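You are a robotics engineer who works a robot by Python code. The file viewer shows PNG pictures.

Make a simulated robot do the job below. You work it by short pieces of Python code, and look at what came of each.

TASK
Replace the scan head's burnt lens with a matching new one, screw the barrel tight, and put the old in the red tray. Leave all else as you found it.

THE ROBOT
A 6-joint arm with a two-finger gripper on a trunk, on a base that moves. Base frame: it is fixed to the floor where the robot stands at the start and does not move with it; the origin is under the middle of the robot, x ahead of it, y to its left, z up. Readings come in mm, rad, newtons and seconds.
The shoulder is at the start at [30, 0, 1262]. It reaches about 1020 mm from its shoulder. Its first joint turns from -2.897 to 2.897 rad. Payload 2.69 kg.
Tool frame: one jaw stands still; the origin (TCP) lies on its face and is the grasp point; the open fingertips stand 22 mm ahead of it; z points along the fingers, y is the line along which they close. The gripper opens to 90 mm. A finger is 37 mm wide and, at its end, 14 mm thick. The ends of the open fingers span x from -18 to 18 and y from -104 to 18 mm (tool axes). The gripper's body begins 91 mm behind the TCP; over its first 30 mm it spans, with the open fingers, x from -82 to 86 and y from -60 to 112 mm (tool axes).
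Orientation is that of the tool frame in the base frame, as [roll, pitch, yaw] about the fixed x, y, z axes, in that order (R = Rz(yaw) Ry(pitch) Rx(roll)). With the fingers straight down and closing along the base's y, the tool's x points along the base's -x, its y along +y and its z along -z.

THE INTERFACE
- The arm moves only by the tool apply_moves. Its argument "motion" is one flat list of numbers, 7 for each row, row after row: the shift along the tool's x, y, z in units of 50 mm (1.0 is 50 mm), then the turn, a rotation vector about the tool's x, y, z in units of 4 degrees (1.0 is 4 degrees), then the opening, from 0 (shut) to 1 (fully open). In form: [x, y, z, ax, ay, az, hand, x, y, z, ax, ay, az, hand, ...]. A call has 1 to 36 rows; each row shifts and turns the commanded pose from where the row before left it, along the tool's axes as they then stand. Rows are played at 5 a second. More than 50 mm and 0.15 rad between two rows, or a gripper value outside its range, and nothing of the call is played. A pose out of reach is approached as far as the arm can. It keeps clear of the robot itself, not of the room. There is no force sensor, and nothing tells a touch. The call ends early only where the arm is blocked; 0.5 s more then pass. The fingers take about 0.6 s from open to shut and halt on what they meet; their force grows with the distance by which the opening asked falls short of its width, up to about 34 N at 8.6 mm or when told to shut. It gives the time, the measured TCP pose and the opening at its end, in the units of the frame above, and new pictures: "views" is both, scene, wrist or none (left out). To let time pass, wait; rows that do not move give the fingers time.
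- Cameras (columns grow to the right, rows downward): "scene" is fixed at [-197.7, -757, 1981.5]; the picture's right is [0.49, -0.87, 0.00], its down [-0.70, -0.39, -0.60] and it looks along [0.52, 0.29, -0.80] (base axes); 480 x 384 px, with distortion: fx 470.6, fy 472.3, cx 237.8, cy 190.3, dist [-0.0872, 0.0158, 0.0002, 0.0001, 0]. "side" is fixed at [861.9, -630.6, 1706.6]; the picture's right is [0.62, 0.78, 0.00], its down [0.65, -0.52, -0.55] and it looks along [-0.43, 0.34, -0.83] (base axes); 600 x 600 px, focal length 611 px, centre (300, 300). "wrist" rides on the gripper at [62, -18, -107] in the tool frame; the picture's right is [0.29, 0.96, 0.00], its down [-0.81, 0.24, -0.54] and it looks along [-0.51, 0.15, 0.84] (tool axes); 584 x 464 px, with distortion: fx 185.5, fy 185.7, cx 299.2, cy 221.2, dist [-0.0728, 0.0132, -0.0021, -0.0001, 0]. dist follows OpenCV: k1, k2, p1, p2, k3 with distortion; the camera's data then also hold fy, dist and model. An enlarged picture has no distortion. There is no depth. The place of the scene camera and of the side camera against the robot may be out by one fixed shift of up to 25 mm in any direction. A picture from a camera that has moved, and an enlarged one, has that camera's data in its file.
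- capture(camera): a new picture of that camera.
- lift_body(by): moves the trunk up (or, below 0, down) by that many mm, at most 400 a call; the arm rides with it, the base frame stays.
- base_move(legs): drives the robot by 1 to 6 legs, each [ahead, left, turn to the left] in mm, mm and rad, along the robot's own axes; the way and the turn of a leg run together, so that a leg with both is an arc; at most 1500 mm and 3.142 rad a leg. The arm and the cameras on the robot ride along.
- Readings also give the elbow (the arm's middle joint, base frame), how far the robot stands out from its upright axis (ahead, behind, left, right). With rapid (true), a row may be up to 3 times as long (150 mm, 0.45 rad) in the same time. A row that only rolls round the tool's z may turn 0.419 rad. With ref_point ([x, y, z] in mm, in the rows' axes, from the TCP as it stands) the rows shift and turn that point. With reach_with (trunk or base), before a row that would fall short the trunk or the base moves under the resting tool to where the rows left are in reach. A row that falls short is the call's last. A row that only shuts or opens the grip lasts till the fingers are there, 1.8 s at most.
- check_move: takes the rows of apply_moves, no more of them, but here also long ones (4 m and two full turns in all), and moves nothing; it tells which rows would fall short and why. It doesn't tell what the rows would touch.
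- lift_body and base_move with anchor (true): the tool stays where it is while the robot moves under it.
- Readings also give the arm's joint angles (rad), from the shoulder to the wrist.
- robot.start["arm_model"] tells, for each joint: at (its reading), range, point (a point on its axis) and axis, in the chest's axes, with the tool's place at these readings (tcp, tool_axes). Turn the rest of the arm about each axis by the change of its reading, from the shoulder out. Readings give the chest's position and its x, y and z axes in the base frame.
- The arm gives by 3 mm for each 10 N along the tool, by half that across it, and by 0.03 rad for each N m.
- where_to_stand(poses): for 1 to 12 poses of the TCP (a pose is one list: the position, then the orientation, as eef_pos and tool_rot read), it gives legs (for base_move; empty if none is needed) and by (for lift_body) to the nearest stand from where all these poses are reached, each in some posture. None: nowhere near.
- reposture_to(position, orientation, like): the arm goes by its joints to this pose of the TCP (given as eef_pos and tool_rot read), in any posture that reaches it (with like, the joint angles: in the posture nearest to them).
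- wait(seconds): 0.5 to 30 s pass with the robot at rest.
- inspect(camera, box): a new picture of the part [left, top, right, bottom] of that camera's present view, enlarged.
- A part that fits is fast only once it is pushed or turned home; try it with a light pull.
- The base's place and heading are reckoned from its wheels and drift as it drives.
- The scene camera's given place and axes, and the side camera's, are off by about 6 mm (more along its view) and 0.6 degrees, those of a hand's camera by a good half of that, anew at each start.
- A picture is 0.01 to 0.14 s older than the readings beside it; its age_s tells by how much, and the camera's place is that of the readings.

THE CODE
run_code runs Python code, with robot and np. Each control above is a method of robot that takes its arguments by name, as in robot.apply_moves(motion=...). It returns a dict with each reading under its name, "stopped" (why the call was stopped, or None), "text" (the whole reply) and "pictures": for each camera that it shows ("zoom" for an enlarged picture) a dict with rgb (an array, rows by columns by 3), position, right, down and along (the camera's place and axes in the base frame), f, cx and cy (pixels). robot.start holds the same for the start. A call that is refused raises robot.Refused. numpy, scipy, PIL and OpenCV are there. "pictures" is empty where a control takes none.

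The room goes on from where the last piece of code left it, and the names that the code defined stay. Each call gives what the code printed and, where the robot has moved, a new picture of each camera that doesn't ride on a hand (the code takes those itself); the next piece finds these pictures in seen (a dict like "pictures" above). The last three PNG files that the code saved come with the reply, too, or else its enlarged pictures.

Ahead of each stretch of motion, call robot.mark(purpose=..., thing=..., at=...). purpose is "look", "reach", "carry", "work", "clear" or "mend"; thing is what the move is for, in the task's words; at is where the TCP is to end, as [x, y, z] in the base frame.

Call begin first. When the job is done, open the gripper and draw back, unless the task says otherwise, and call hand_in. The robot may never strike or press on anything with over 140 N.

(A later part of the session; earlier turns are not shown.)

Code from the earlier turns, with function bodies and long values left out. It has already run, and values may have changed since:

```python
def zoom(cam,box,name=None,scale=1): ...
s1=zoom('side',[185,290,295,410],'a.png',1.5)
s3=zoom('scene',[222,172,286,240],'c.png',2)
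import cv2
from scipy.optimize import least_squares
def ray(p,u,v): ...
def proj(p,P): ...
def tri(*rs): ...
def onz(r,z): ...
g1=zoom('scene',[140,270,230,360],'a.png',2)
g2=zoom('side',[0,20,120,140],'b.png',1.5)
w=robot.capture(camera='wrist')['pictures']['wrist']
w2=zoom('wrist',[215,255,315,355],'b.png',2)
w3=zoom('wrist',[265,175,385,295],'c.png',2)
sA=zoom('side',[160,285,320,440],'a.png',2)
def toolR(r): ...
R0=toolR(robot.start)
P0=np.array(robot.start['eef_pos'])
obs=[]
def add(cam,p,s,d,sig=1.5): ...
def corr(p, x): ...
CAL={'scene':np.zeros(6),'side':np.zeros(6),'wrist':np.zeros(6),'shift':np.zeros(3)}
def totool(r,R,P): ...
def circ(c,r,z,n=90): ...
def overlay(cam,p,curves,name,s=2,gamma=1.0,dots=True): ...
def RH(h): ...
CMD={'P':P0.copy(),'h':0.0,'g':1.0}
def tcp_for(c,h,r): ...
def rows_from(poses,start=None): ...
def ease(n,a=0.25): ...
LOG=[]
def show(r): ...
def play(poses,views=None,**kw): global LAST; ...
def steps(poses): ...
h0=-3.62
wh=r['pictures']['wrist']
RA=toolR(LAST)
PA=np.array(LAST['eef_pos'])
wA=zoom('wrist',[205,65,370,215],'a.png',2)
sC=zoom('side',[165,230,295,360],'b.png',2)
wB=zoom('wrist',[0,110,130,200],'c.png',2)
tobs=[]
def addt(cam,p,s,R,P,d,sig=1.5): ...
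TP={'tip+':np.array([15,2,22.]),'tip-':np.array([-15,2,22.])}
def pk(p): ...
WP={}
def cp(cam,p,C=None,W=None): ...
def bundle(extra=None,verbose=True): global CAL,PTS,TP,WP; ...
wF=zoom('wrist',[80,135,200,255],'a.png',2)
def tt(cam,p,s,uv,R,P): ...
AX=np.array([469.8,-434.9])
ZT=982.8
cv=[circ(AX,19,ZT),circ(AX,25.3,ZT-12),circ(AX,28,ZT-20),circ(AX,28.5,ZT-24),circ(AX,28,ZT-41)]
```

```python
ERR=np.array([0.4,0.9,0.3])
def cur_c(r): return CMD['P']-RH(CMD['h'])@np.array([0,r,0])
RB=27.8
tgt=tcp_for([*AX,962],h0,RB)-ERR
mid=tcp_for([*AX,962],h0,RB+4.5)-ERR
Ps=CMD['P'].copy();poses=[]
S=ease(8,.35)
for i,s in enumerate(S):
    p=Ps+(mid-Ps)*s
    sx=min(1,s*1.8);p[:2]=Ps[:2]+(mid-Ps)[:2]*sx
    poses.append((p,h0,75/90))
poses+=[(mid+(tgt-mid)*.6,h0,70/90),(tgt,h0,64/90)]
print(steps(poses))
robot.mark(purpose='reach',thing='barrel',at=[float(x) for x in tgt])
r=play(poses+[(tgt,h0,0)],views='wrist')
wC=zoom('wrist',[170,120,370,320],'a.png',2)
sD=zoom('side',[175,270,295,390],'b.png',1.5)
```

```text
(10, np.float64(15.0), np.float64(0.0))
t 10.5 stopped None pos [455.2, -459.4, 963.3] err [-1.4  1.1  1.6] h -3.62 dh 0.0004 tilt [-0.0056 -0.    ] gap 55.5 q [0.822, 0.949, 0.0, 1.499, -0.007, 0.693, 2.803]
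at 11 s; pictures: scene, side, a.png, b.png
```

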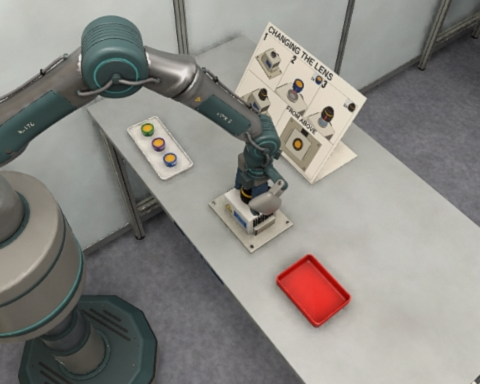

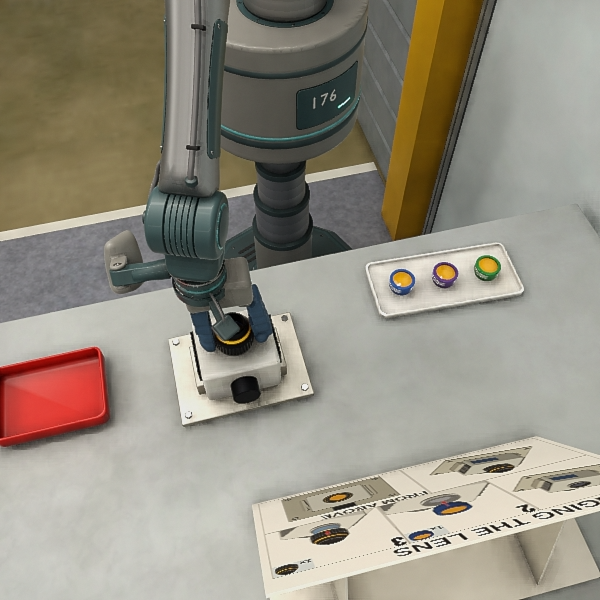

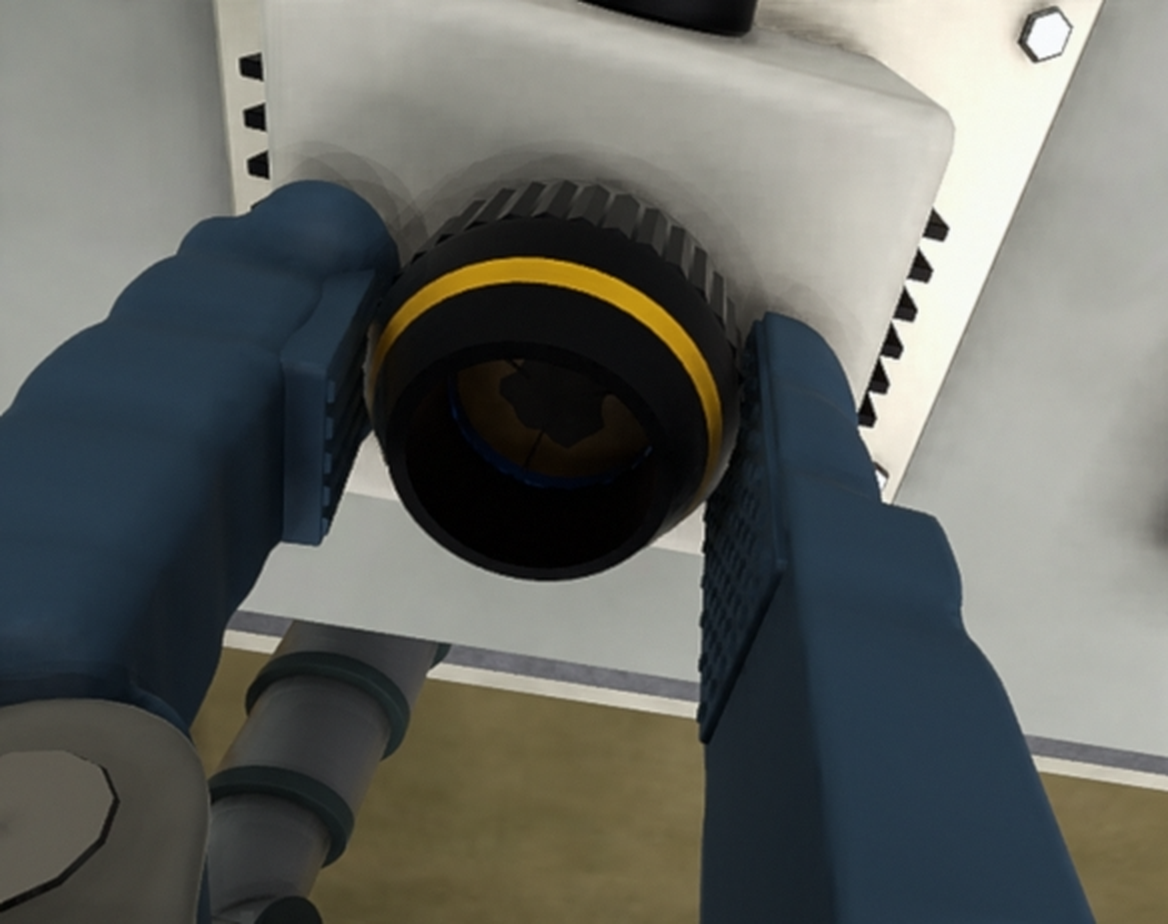

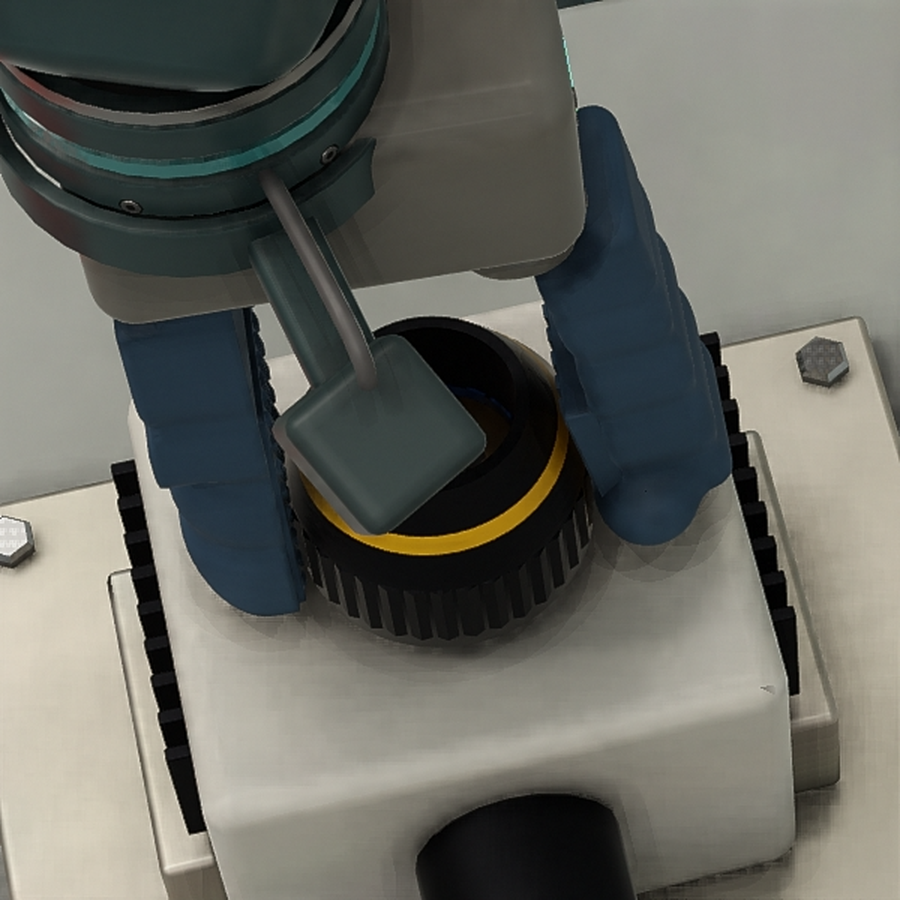

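```python
def rays(q,uv):
    uv=np.asarray(uv,float)
    d=((uv[:,0]-q['cx'])/q['f'])[:,None]*q['right']+((uv[:,1]-q['cy'])/q['f'])[:,None]*q['down']+q['along']
    return np.array(q['position']),d/np.linalg.norm(d,axis=1)[:,None]
def yellow_edges(p,up=3):
    rgb=cv2.resize(p['rgb'],None,fx=up,fy=up,interpolation=cv2.INTER_CUBIC).astype(float)
    y=(rgb[...,0]+rgb[...,1])/2-rgb[...,2]
    th=np.percentile(y[y>70],70)*.5
    m=(y>th).astype(np.uint8)
    n,lab,st,_=cv2.connectedComponentsWithStats(m)
    out=[]
    for i in range(1,n):
        if st[i,4]>600 and y[lab==i].max()>110:
            cs,_=cv2.findContours((lab==i).astype(np.uint8),cv2.RETR_LIST,cv2.CHAIN_APPROX_NONE)
            for c in cs: out.append(c[::6,0,:])
    return (np.concatenate(out)+.5)/up-.5
def ring_res(q,uv,c,z,rr):
    o,d=rays(q,uv);out=[]
    for r_,dz in ((rr[0],0),(rr[1],-rr[2])):
        t=(z+dz-o[2])/d[:,2];X=o+d*t[:,None]
        out.append(np.hypot(X[:,0]-c[0],X[:,1]-c[1])-r_)
    out=np.array(out);return out[np.abs(out).argmin(0),np.arange(len(uv))]
def nearside(q,uv,c,z,ang=70,rmax=33):
    o,d=rays(q,uv);X=o+d*((z-o[2])/d[:,2])[:,None];v=X[:,:2]-c;n=np.linalg.norm(v,axis=1);e=(o[:2]-c)/np.linalg.norm(o[:2]-c)
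    return uv[((v@e)/n>np.cos(np.radians(ang)))&(n<rmax)&(n>19)]
E=[]
for cam,p,ang in (('side',s1,95),('scene',s3,90),('wrist',w2,70),('wrist',wA,100),('wrist',wC,75)):
    q=cp(cam,p);E.append((q,nearside(q,yellow_edges(p),AX,973,ang)))
f=lambda x:np.concatenate([ring_res(q,uv,x[:2],x[2],x[3:]) for q,uv in E])
s=least_squares(f,[*AX,974.3,23.5,25.3,3],loss='soft_l1',f_scale=.2);print(s.x.round(2),np.abs(s.fun).mean());RING=s.x[3:];ZR=s.x[2]
for q,uv in E:
    s2_=least_squares(lambda x:ring_res(q,uv,x,ZR,RING),s.x[:2],loss='soft_l1',f_scale=.2);s3_=least_squares(lambda x:ring_res(q,uv,x[:2],x[2],RING),s.x[:3],loss='soft_l1',f_scale=.2)
    print(len(uv),s2_.x.round(2),np.abs(s2_.fun).mean().round(3),s3_.x.round(2),np.abs(s3_.fun).mean().round(3))
Rg=toolR(LAST);Pg=np.array(LAST['eef_pos'])
print('axis in tool',(Rg.T@(np.array([*s2_.x,Pg[2]])-Pg)).round(2),(Rg.T@(np.array([*s3_.x[:2],Pg[2]])-Pg)).round(2))
```

```text
[ 469.79 -435.17  975.65   23.45   25.17    4.14] 0.39469333876605844
246 [ 469.69 -435.15] 0.087 [ 470.53 -435.58  977.32] 0.085
135 [ 469.92 -435.4 ] 0.068 [ 467.3  -436.7   979.77] 0.056
56 [ 469.68 -434.9 ] 0.189 [ 458.77 -435.89  981.01] 0.13
232 [ 469.49 -434.98] 0.096 [ 469.7  -435.13  976.93] 0.06
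187 [ 470.87 -436.43] 0.066 [ 470.66 -436.25  974.91] 0.062
axis in tool [  3.35 -27.61  -0.09] [  3.08 -27.67  -0.09]
at 11 s; pictures: none, as the robot has not moved
```

```python
def ringfit(cam,p,c,z,ang=80):
    q=cp(cam,p);uv=nearside(q,yellow_edges(p),np.array(c[:2]),z-2,ang)
    if cam=='wrist' and np.linalg.norm(q['position']-[*c[:2],z])<300:
        s=least_squares(lambda x:ring_res(q,uv,x[:2],x[2],RING),[*c[:2],z],loss='soft_l1',f_scale=.2);X=s.x
    else:
        s=least_squares(lambda x:ring_res(q,uv,x[:2],z,RING),[*c[:2]],loss='soft_l1',f_scale=.2);X=np.array([*s.x,z])
    return X,proj(q,X)[0],np.abs(s.fun).mean()
for cam,p,ang in (('side',s1,95),('scene',s3,90),('wrist',w2,70),('wrist',wA,100),('wrist',wC,75)):
    X,uv,e=ringfit(cam,p,AX,ZR,ang);obs.append((cam,p,uv[0],uv[1],'ring',1.0))
add('wrist',wC,2,{'B3':(1044,35)},1)
wC2=zoom('wrist',[170,30,400,200],'a.png',2)
```

```text
at 11 s; pictures: a.png
```

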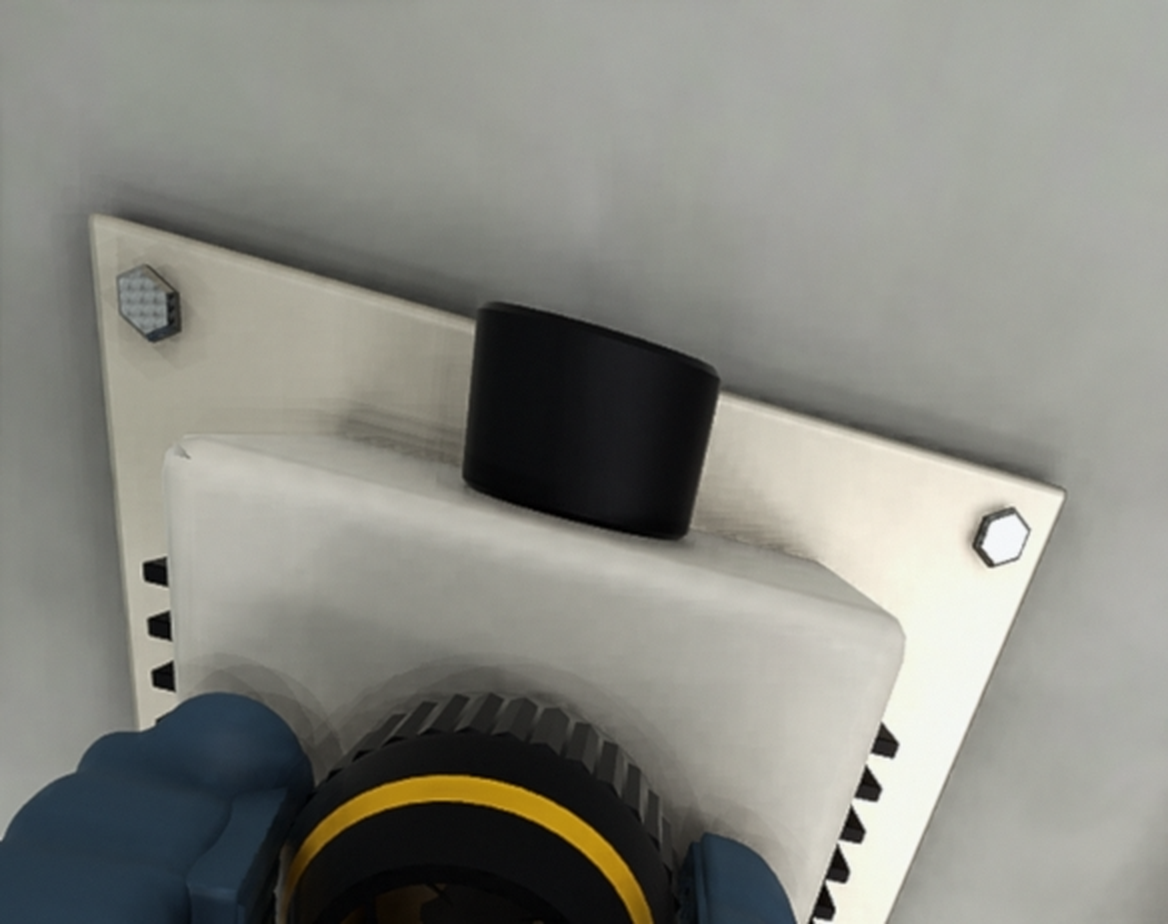

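```python
add('wrist',wC2,2,{'B4':(143,301),'B3':(1005,538),'pF':(1064,493),'mk2':(183,453)},1.2)
addt('side',sD,1.5,Rg,Pg,{'tip+':(299,610)},2)
bundle()
print('bolt centre',np.mean([PTS[b] for b in ('B1','B2','B3','B4')],0))
print('axis in tool',(Rg.T@(PTS['ring']-Pg)).round(2))
```

```text
cost 18.95557249186428
scene [2.0234, 0.6767, 10.0657, -0.005, 0.0038, -0.0008]
side [-0.2707, -2.4557, -2.4327, -0.0027, 0.0037, -0.0039]
wrist [-0.3904, -1.0448, -7.5746, 0.0022, 0.0003, 0.0004]
shift [4.686, -4.1716, -5.5271]
B1 [ 448.  -329.   865.1] [1.  0.9 1.8]
B2 [ 377.3 -490.5  865. ] [0.9 0.6 1.8]
B3 [ 492.6 -541.1  865.1] [1.  0.8 1.8]
B4 [ 563.3 -379.9  865.1] [1.1 1.  1.8]
blue [ 516.4 -134.9  879.2] [1.3 1.6 2.2]
clampF [ 474.7 -510.1  890.5] [1.  0.7 1.9]
clampN [ 412.1 -483.2  889. ] [1.  0.7 2. ]
green [ 5.844e+02 -7.000e-01  8.792e+02] [1.6 2.2 2.2]
mk [ 406.1 -463.6  934. ] [0.9 0.6 1.8]
mk2 [ 534.3 -406.9  933.5] [1.  0.9 2.3]
pF [ 498.2 -555.8  859.7] [1.1 0.8 1.9]
pL [ 441.7 -314.1  858.1] [1.  1.  2.1]
pN [ 362.5 -496.1  858.7] [1.  0.6 1.8]
purple [550.6 -67.7 879.2] [1.4 1.9 2.2]
ring [ 470.  -435.4  976. ] [0.9 0.6 1.9]
top [ 470.1 -435.2  983. ] [0.9 0.7 2. ]
{'tip+': [16.2, 1.6, 21.3], 'tip-': [-16.2, 1.6, 21.4]}
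[[-0.0861, 0.0405, 0.0017, 0.0001, -0.0011, 0.001], [0.3308, -0.1515, 0.0576, 0.0007, 0.0009, 0.0001], [-0.3425, 0.6016, -0.0014, -0.0019, -0.0001, -0.0009]]
[('wrist', 'tip+', [0.2, -2.0])]
bolt centre [ 470.28303689 -435.09436995  865.06482512]
axis in tool [  2.06 -28.1  -12.83]
at 11 s; pictures: none, as the robot has not moved
```

```python
AX=np.array([470.1,-435.3]);ZR0=976.0
def twist(dh,dz,ref,n,centre=None,g=0,a=.25,views=None,shift_rows=2):
    # roll about ref (tool frame); optional recentring of the commanded ref point
    global LAST
    S=np.diff(np.r_[0,ease(n,a)]);h=CMD['h'];c=CMD['P']+RH(h)@ref;rows=[]
    dc=np.zeros(3)
    if centre is not None: dc[:2]=np.array(centre)-c[:2]
    for i,s in enumerate(S):
        d=np.array([0,0,dz*s])+(dc/shift_rows if i<shift_rows else 0)
        rows+=[*(RH(h).T@d/50),0,0,-np.degrees(dh*s)/4,g];c=c+d;h+=dh*s
    kw={'views':views} if views else {}
    r=robot.apply_moves(motion=[float(x) for x in rows],ref_point=[float(x) for x in ref],**kw)
    CMD['P'],CMD['h'],CMD['g']=c-RH(h)@ref,h,g
    LAST=r;LOG.append((dict(CMD),{k:v for k,v in r.items() if k!='pictures'}));show(r)
    print('  ref now',(np.array(r['eef_pos'])+toolR(r)@ref).round(1),'cmd',c.round(1));return r
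def ring_z(cam='side',box=None,name=None):
    p=zoom(cam,box or ([175,270,295,390] if cam=='side' else [215,160,290,235]),name,1.5);q=cp(cam,p)
    try:
        uv=nearside(q,yellow_edges(p),AX,ZR0,95,40)
        s=least_squares(lambda x:ring_res(q,uv,AX,x[0],RING),[ZR0+1],loss='soft_l1',f_scale=.2)
        return cam,s.x.round(2),len(uv),np.abs(s.fun).mean().round(2)
    except Exception as e: return cam,None
print(ring_z('side'),ring_z('scene'))
REF=np.array([2.2,-28,0.])
robot.mark(purpose='work',thing='barrel',at=[float(x) for x in np.r_[AX,964]-RH(h0+1.7)@REF])
r=twist(1.7,1.8,REF,14,centre=AX-[0,0.8],views='wrist',a=.2)
print(ring_z('side',name='b.png'),ring_z('scene'))
wD=zoom('wrist',[170,120,370,320],'a.png',2)
```

```text
('side', array([976.11]), 176, np.float64(0.27)) ('scene', array([976.06]), 71, np.float64(0.21))
Traceback (most recent call last):
  File "code19", line 26, in <module>
    r=twist(1.7,1.8,REF,14,centre=AX-[0,0.8],views='wrist',a=.2)
  File "code19", line 12, in twist
    r=robot.apply_moves(motion=[float(x) for x in rows],ref_point=[float(x) for x in ref],**kw)
Refused: row 4 steps farther than a row can; nothing moved
at 11 s; pictures: scene, side, 036_zoom.png, 037_zoom.png
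```

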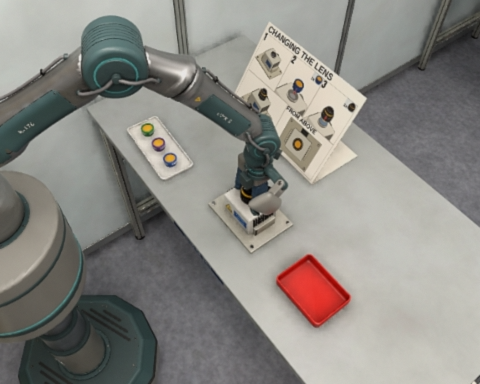

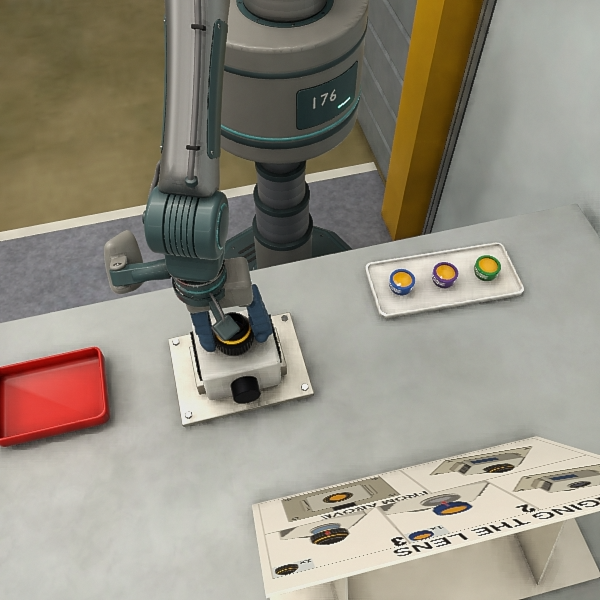

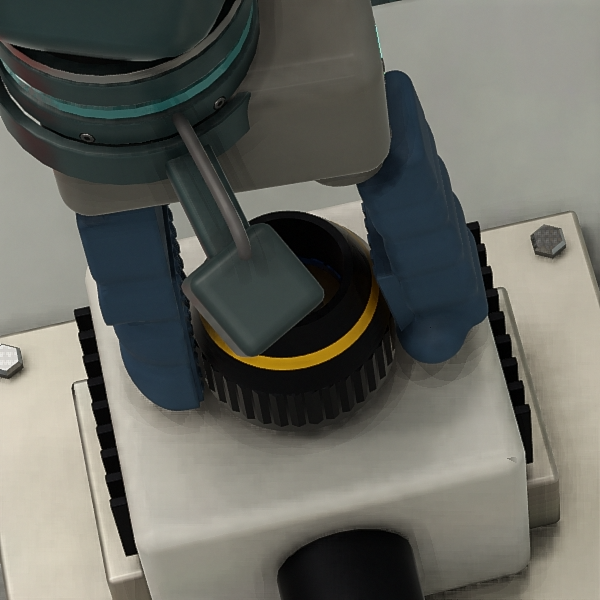

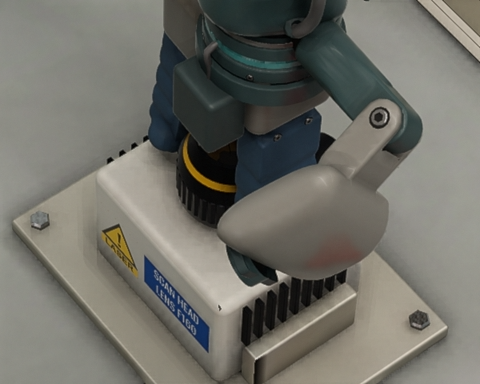

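```python
r=twist(1.7,1.8,REF,14,centre=AX-[0,0.8],views='wrist',a=.15)
print(ring_z('side',name='b.png'),ring_z('scene'))
wD=zoom('wrist',[170,120,370,320],'a.png',2)
```

```text
t 13.6 stopped None pos [495.5, -446.8, 962.5] err [-0.2  0.9 -1. ] h -1.92 dh 0.0004 tilt [ 0.0014 -0.0037] gap 55.5 q [0.764, 0.979, 0.0, 1.429, -0.005, 0.726, 1.159]
  ref now [ 469.9 -435.2  962.4] cmd [ 470.1 -436.1  963.5]
('side', array([975.92]), 69, np.float64(0.19)) ('scene', array([975.94]), 82, np.float64(0.23))
at 14 s; pictures: scene, side, b.png, a.png
```

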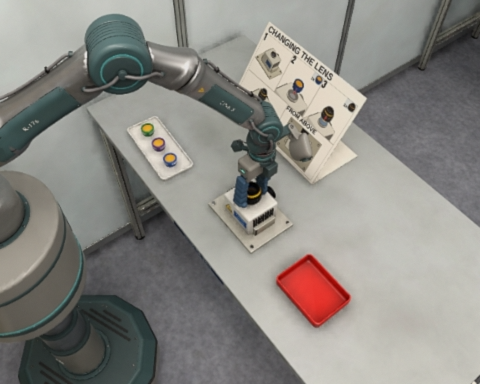

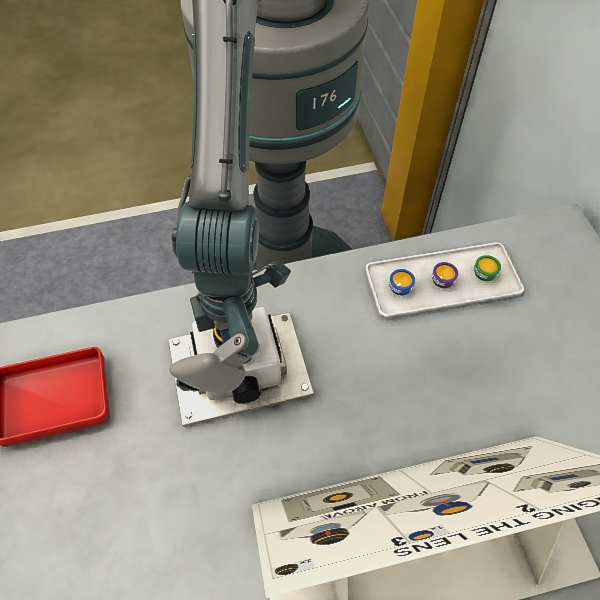

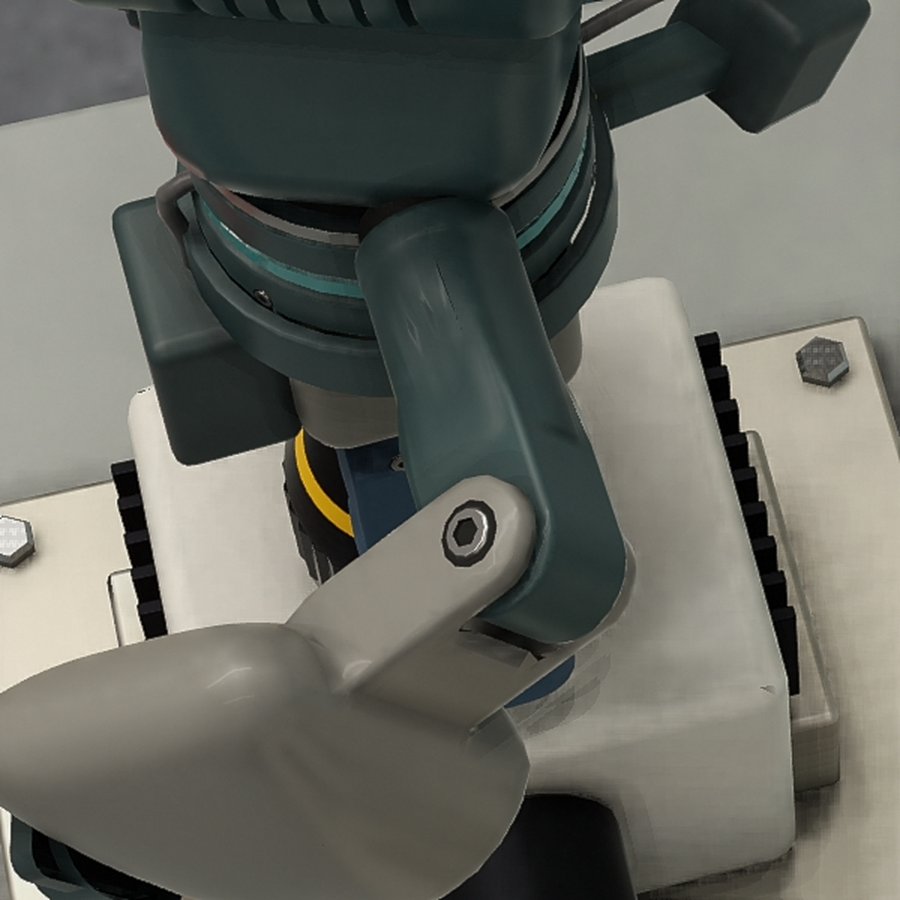

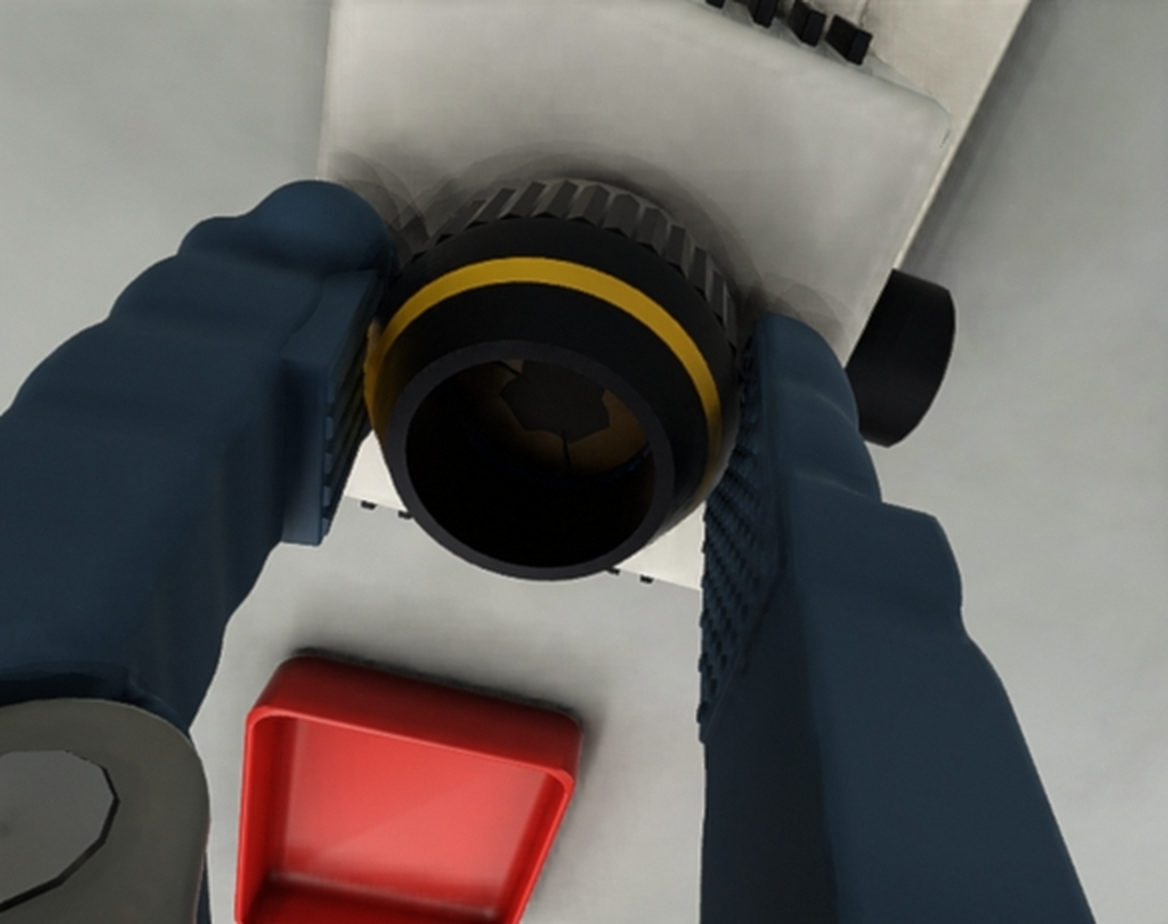

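```python
robot.mark(purpose='work',thing='barrel',at=[float(x) for x in np.r_[AX,965]-RH(CMD['h']+2.0)@REF])
r=twist(2.0,2.0,REF,16,views='wrist',a=.14)
print(ring_z('side',name='b.png'),ring_z('scene'))
wD=zoom('wrist',[170,120,370,320],'a.png',2)
```

```text
t 17.0 stopped None pos [470.0, -409.2, 963.4] err [-0.1 -1.2 -2.1] h 0.08 dh -0.0054 tilt [0.0024 0.0088] gap 55.5 q [0.749, 0.897, 0.0, 1.614, 0.01, 0.627, -0.833]
  ref now [ 469.9 -437.3  963.2] cmd [ 470.1 -436.1  965.5]
('side', array([976.74]), 163, np.float64(0.15)) ('scene', array([976.48]), 91, np.float64(0.21))
at 17 s; pictures: scene, side, b.png, a.png
```

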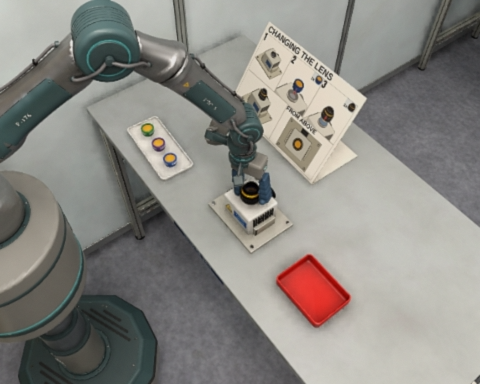

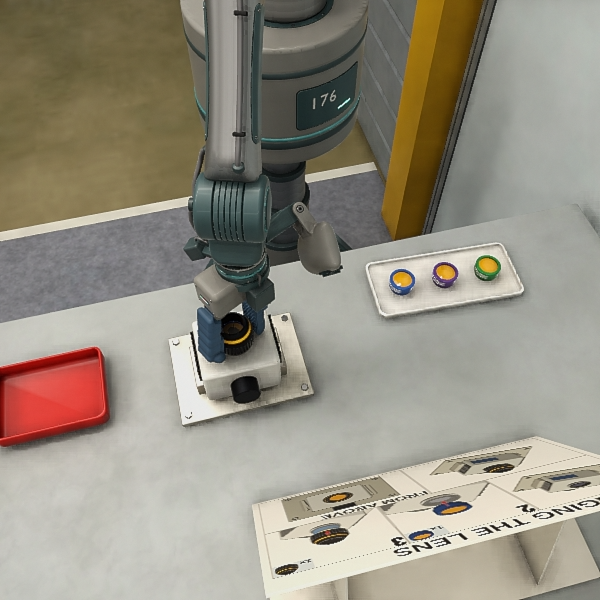

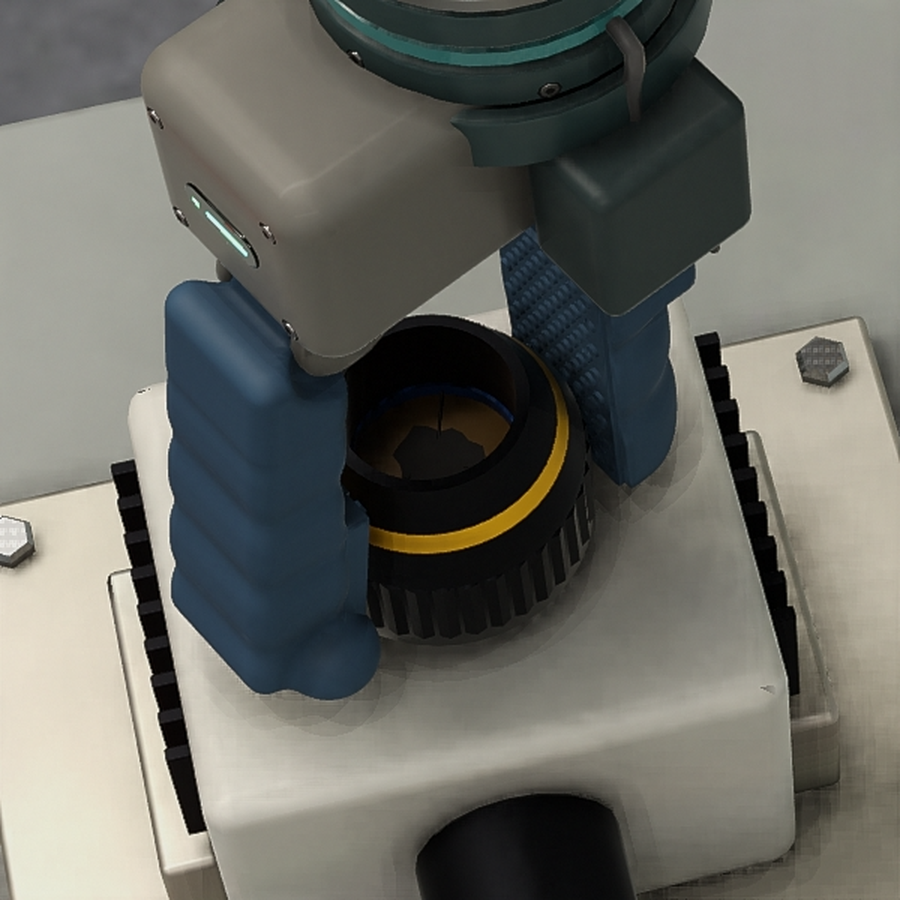

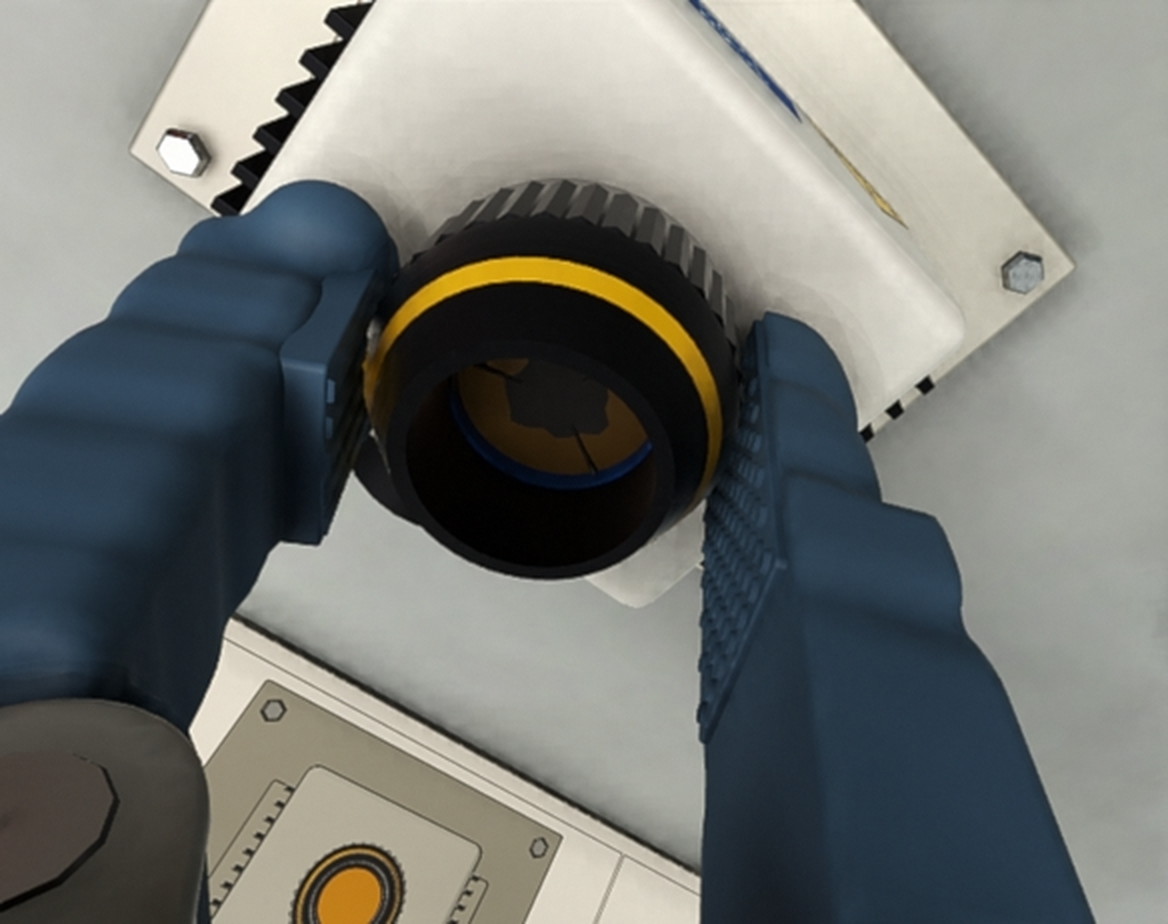

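```python
add('wrist',wD,2,{'B2':(179,152),'B1':(1024,272),'pN':(131,152),'pL':(1075,265)},1.2)
X,uv,e=ringfit('wrist',wD,AX,ZR0,75);print(X,e)
addt('side',zoom('side',[175,270,295,390]),1.5,toolR(LAST),np.array(LAST['eef_pos']),{'tip-':(624,485)},2.5)
robot.mark(purpose='work',thing='barrel',at=[float(x) for x in np.r_[AX,966]-RH(CMD['h']+2.0)@REF])
r=twist(2.0,1.0,REF,16,views='wrist',a=.14)
print(ring_z('side',name='b.png'),ring_z('scene'))
wE=zoom('wrist',[170,120,370,320],'a.png',2)
```

```text
[ 468.44958188 -435.64460167  975.97712387] 0.07793256904569185
t 20.5 stopped None pos [444.9, -446.3, 963.1] err [ 0.3  1.5 -3.4] h 2.08 dh -0.0104 tilt [-0.0031 -0.004 ] gap 55.5 q [0.82, 0.911, 0.0, 1.578, -0.01, 0.648, -2.883]
  ref now [ 470.5 -434.8  963. ] cmd [ 470.1 -436.1  966.5]
('side', array([976.91]), 177, np.float64(0.17)) ('scene', array([975.76]), 31, np.float64(0.44))
at 21 s; pictures: scene, side, b.png, a.png
```

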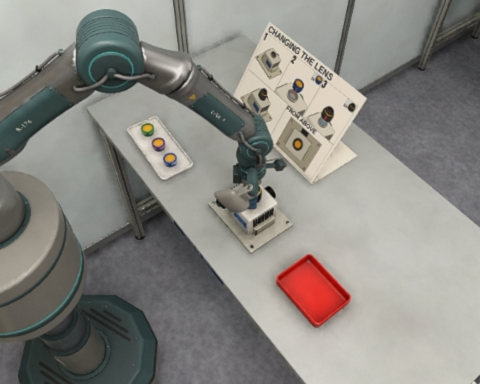

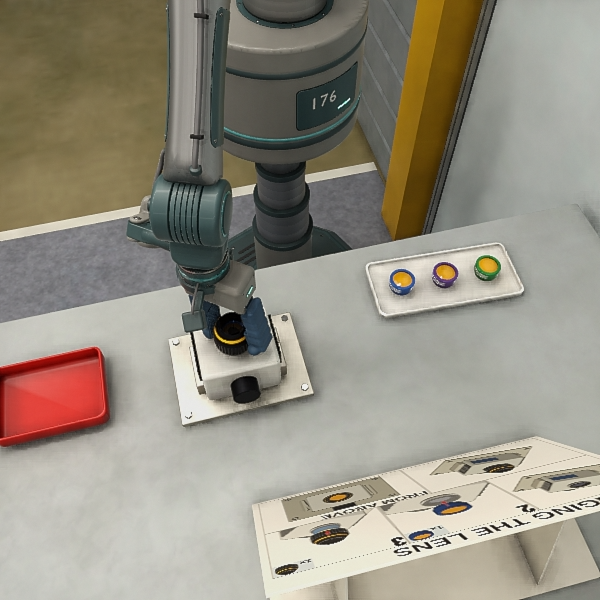

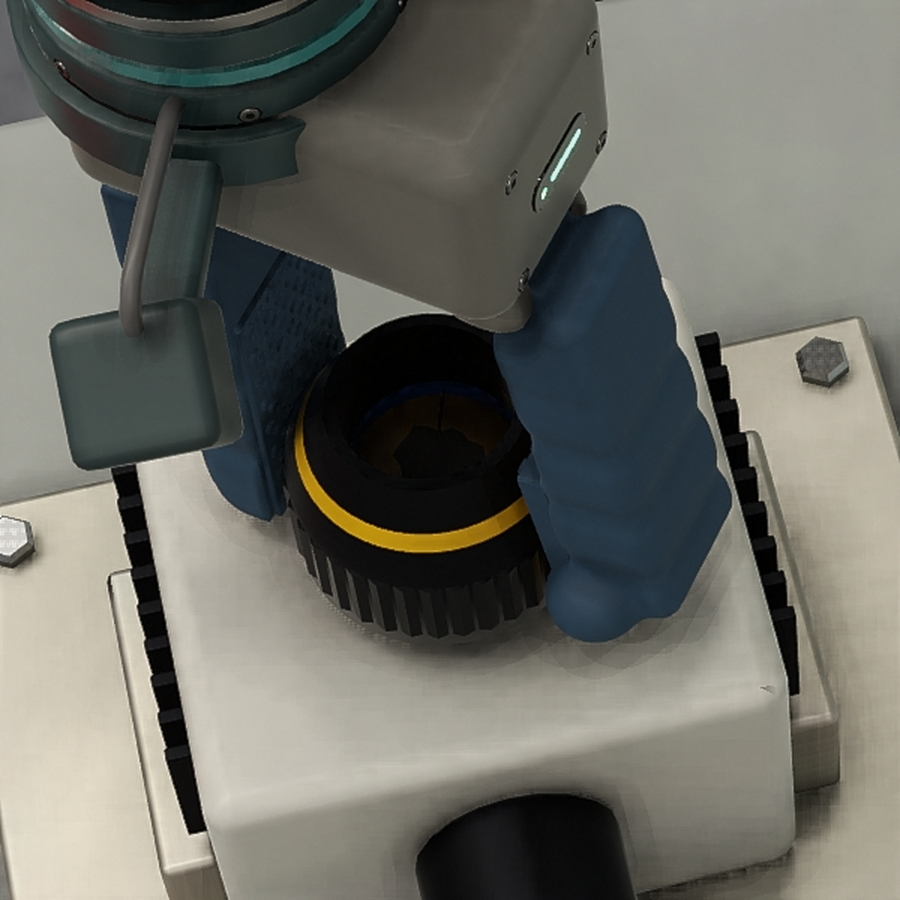

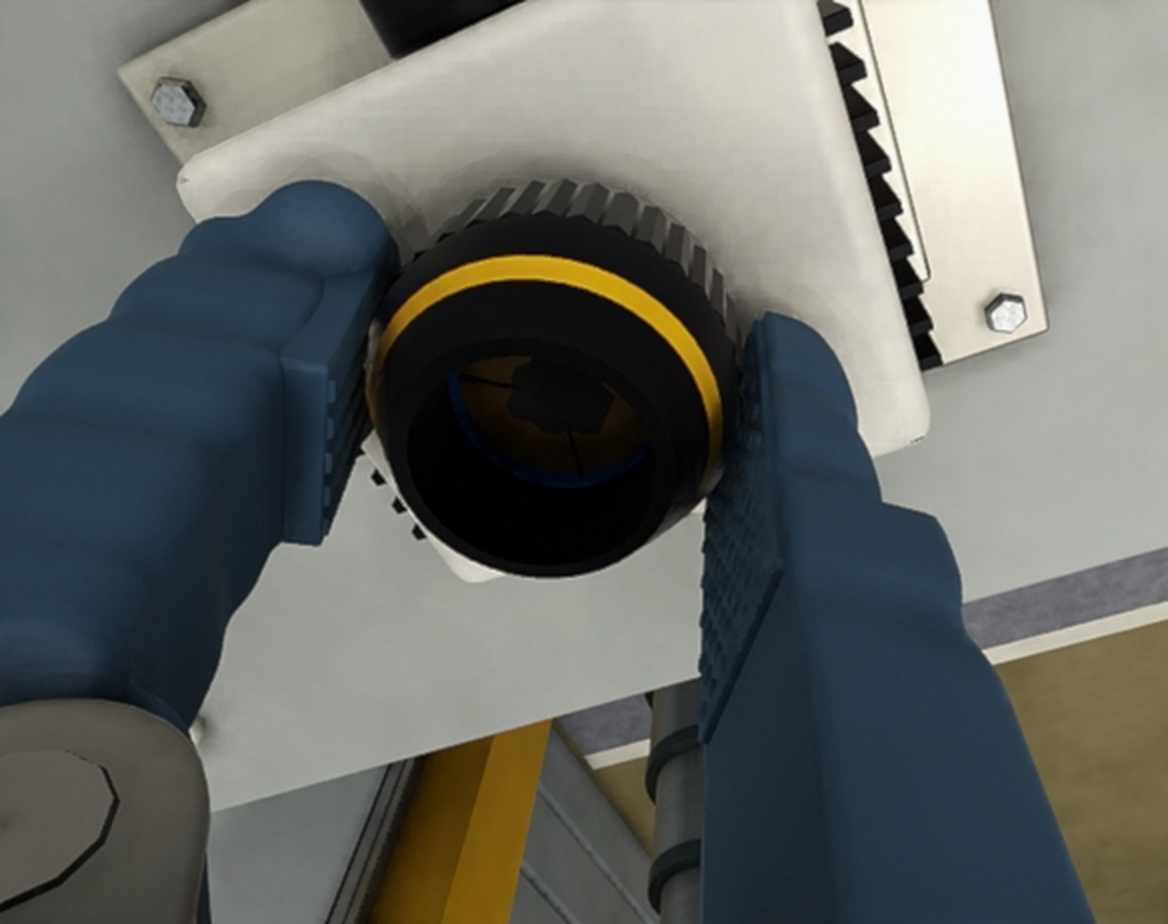

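```python
add('wrist',wE,2,{'B4':(173,103),'B2':(1008,315),'pN':(1048,329),'mk2':(185,180),'mk':(917,440)},1.2)
def refplay(seq,ref,views=None):
    # seq: list of (ref position, heading, grip)
    global LAST
    ref=np.array(ref,float);h=CMD['h'];c=CMD['P']+RH(h)@ref;rows=[]
    for cn,hn,g in seq:
        d=RH(h).T@(np.array(cn)-c)/50;d[np.abs(d)<1e-9]=0
        rows+=[*d,0,0,-np.degrees(hn-h)/4,g];c,h=np.array(cn,float),hn
    kw={'views':views} if views else {}
    r=robot.apply_moves(motion=[float(x) for x in rows],ref_point=[float(x) for x in ref],**kw)
    CMD['P'],CMD['h'],CMD['g']=c-RH(h)@ref,h,g
    LAST=r;LOG.append((dict(CMD),{k:v for k,v in r.items() if k!='pictures'}));show(r)
    print('  ref now',(np.array(r['eef_pos'])+toolR(r)@ref).round(1),'cmd',c.round(1));return r
CA=np.array([470.0,-435.9])
def rewind(hn,z,rgap=32.8,op=69/90,rate=.36,views='wrist'):
    ref=np.array([0,-rgap,0.]);h=CMD['h'];c0=CMD['P']+RH(h)@ref;c=np.r_[CA,z]
    cz=c0.copy();cz[2]=z
    seq=[(cz,h,op),((cz+c)/2,h,op),(c,h,op)]
    n=int(np.ceil(abs(hn-h)/rate/.85))
    seq+=[(c,h+(hn-h)*s,op) for s in ease(n,.15)]
    ce=c-RH(hn)@np.array([0,rgap-28,0])
    seq+=[((c+ce)/2,hn,op),(ce,hn,64/90),(ce,hn,0)]
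    return refplay(seq,ref,views)
h1=-3.68
robot.mark(purpose='reach',thing='barrel',at=[float(x) for x in tcp_for([*CA,962],h1,28)])
r=rewind(h1,962)
print(ring_z('side',name='b.png'),ring_z('scene'))
wF=zoom('wrist',[170,120,370,320],'a.png',2)
X,uv,e=ringfit('wrist',wF,AX,ZR0,75);print(X,e,toolR(r).T@(X-r['eef_pos']))
```

```text
Traceback (most recent call last):
  File "code23", line 26, in <module>
    r=rewind(h1,962)
  File "code23", line 23, in rewind
    return refplay(seq,ref,views)
  File "code23", line 10, in refplay
    r=robot.apply_moves(motion=[float(x) for x in rows],ref_point=[float(x) for x in ref],**kw)
Refused: row 5 steps farther than a row can; nothing moved
at 21 s; pictures: scene, side
```

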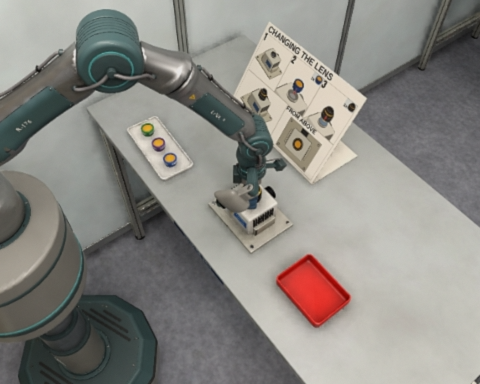

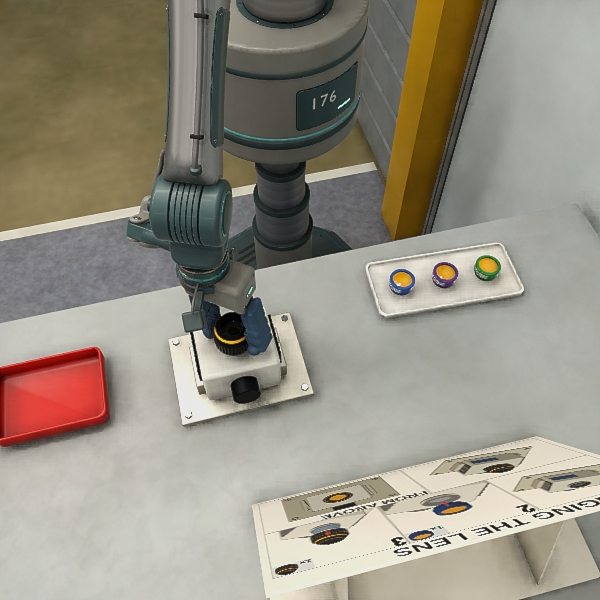

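```python
def refplay(seq,ref,views=None,**kw):
    global LAST
    ref=np.array(ref,float);h=CMD['h'];c=CMD['P']+RH(h)@ref;rows=[]
    for cn,hn,g in seq:
        d=RH(h).T@(np.array(cn)-c)/50;d[np.abs(d)<1e-9]=0
        rows+=[*d,0,0,-np.degrees(hn-h)/4,g];c,h=np.array(cn,float),hn
    if views: kw['views']=views
    r=robot.apply_moves(motion=[float(x) for x in rows],ref_point=[float(x) for x in ref],**kw)
    CMD['P'],CMD['h'],CMD['g']=c-RH(h)@ref,h,g
    LAST=r;LOG.append((dict(CMD),{k:v for k,v in r.items() if k!='pictures'}));show(r)
    print('  ref now',(np.array(r['eef_pos'])+toolR(r)@ref).round(1),'cmd',c.round(1));return r
def rewind(hn,z,rgap=33.5,op=71/90,n=30,views='wrist'):
    ref=np.array([0,-rgap,0.]);h=CMD['h'];c0=CMD['P']+RH(h)@ref;c=np.r_[CA,z]
    cz=c0.copy();cz[2]=z
    seq=[(cz,h,op),((cz+c)/2,h,op),(c,h,op)]
    seq+=[(c,h+(hn-h)*s,op) for s in ease(n,.12)]
    ce=c-RH(hn)@np.array([0,rgap-28,0])
    seq+=[((c+ce)/2,hn,op),(ce,hn,64/90),(ce,hn,0)]
    return refplay(seq,ref,views,rapid=True)
r=rewind(h1,962)
print(ring_z('side',name='b.png'),ring_z('scene'))
wF=zoom('wrist',[170,120,370,320],'a.png',2)
X,uv,e=ringfit('wrist',wF,AX,ZR0,75);print(X,e,toolR(r).T@(X-r['eef_pos']))
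```

```text
t 28.3 stopped None pos [454.7, -459.0, 963.4] err [-0.9  0.9  1.4] h -3.68 dh 0.0004 tilt [0.0039 0.0007] gap 55.5 q [0.824, 0.941, 0.0, 1.513, 0.003, 0.679, 2.855]
  ref now [ 471.9 -430.2  963.5] cmd [ 472.8 -431.2  962. ]
('side', array([977.01]), 158, np.float64(0.17)) ('scene', array([976.98]), 68, np.float64(0.24))
[ 471.11087337 -435.50885462  976.96574696] 0.07204446429797481 [  2.09596109 -28.61698564 -13.48537158]
at 28 s; pictures: scene, side, b.png, a.png
```

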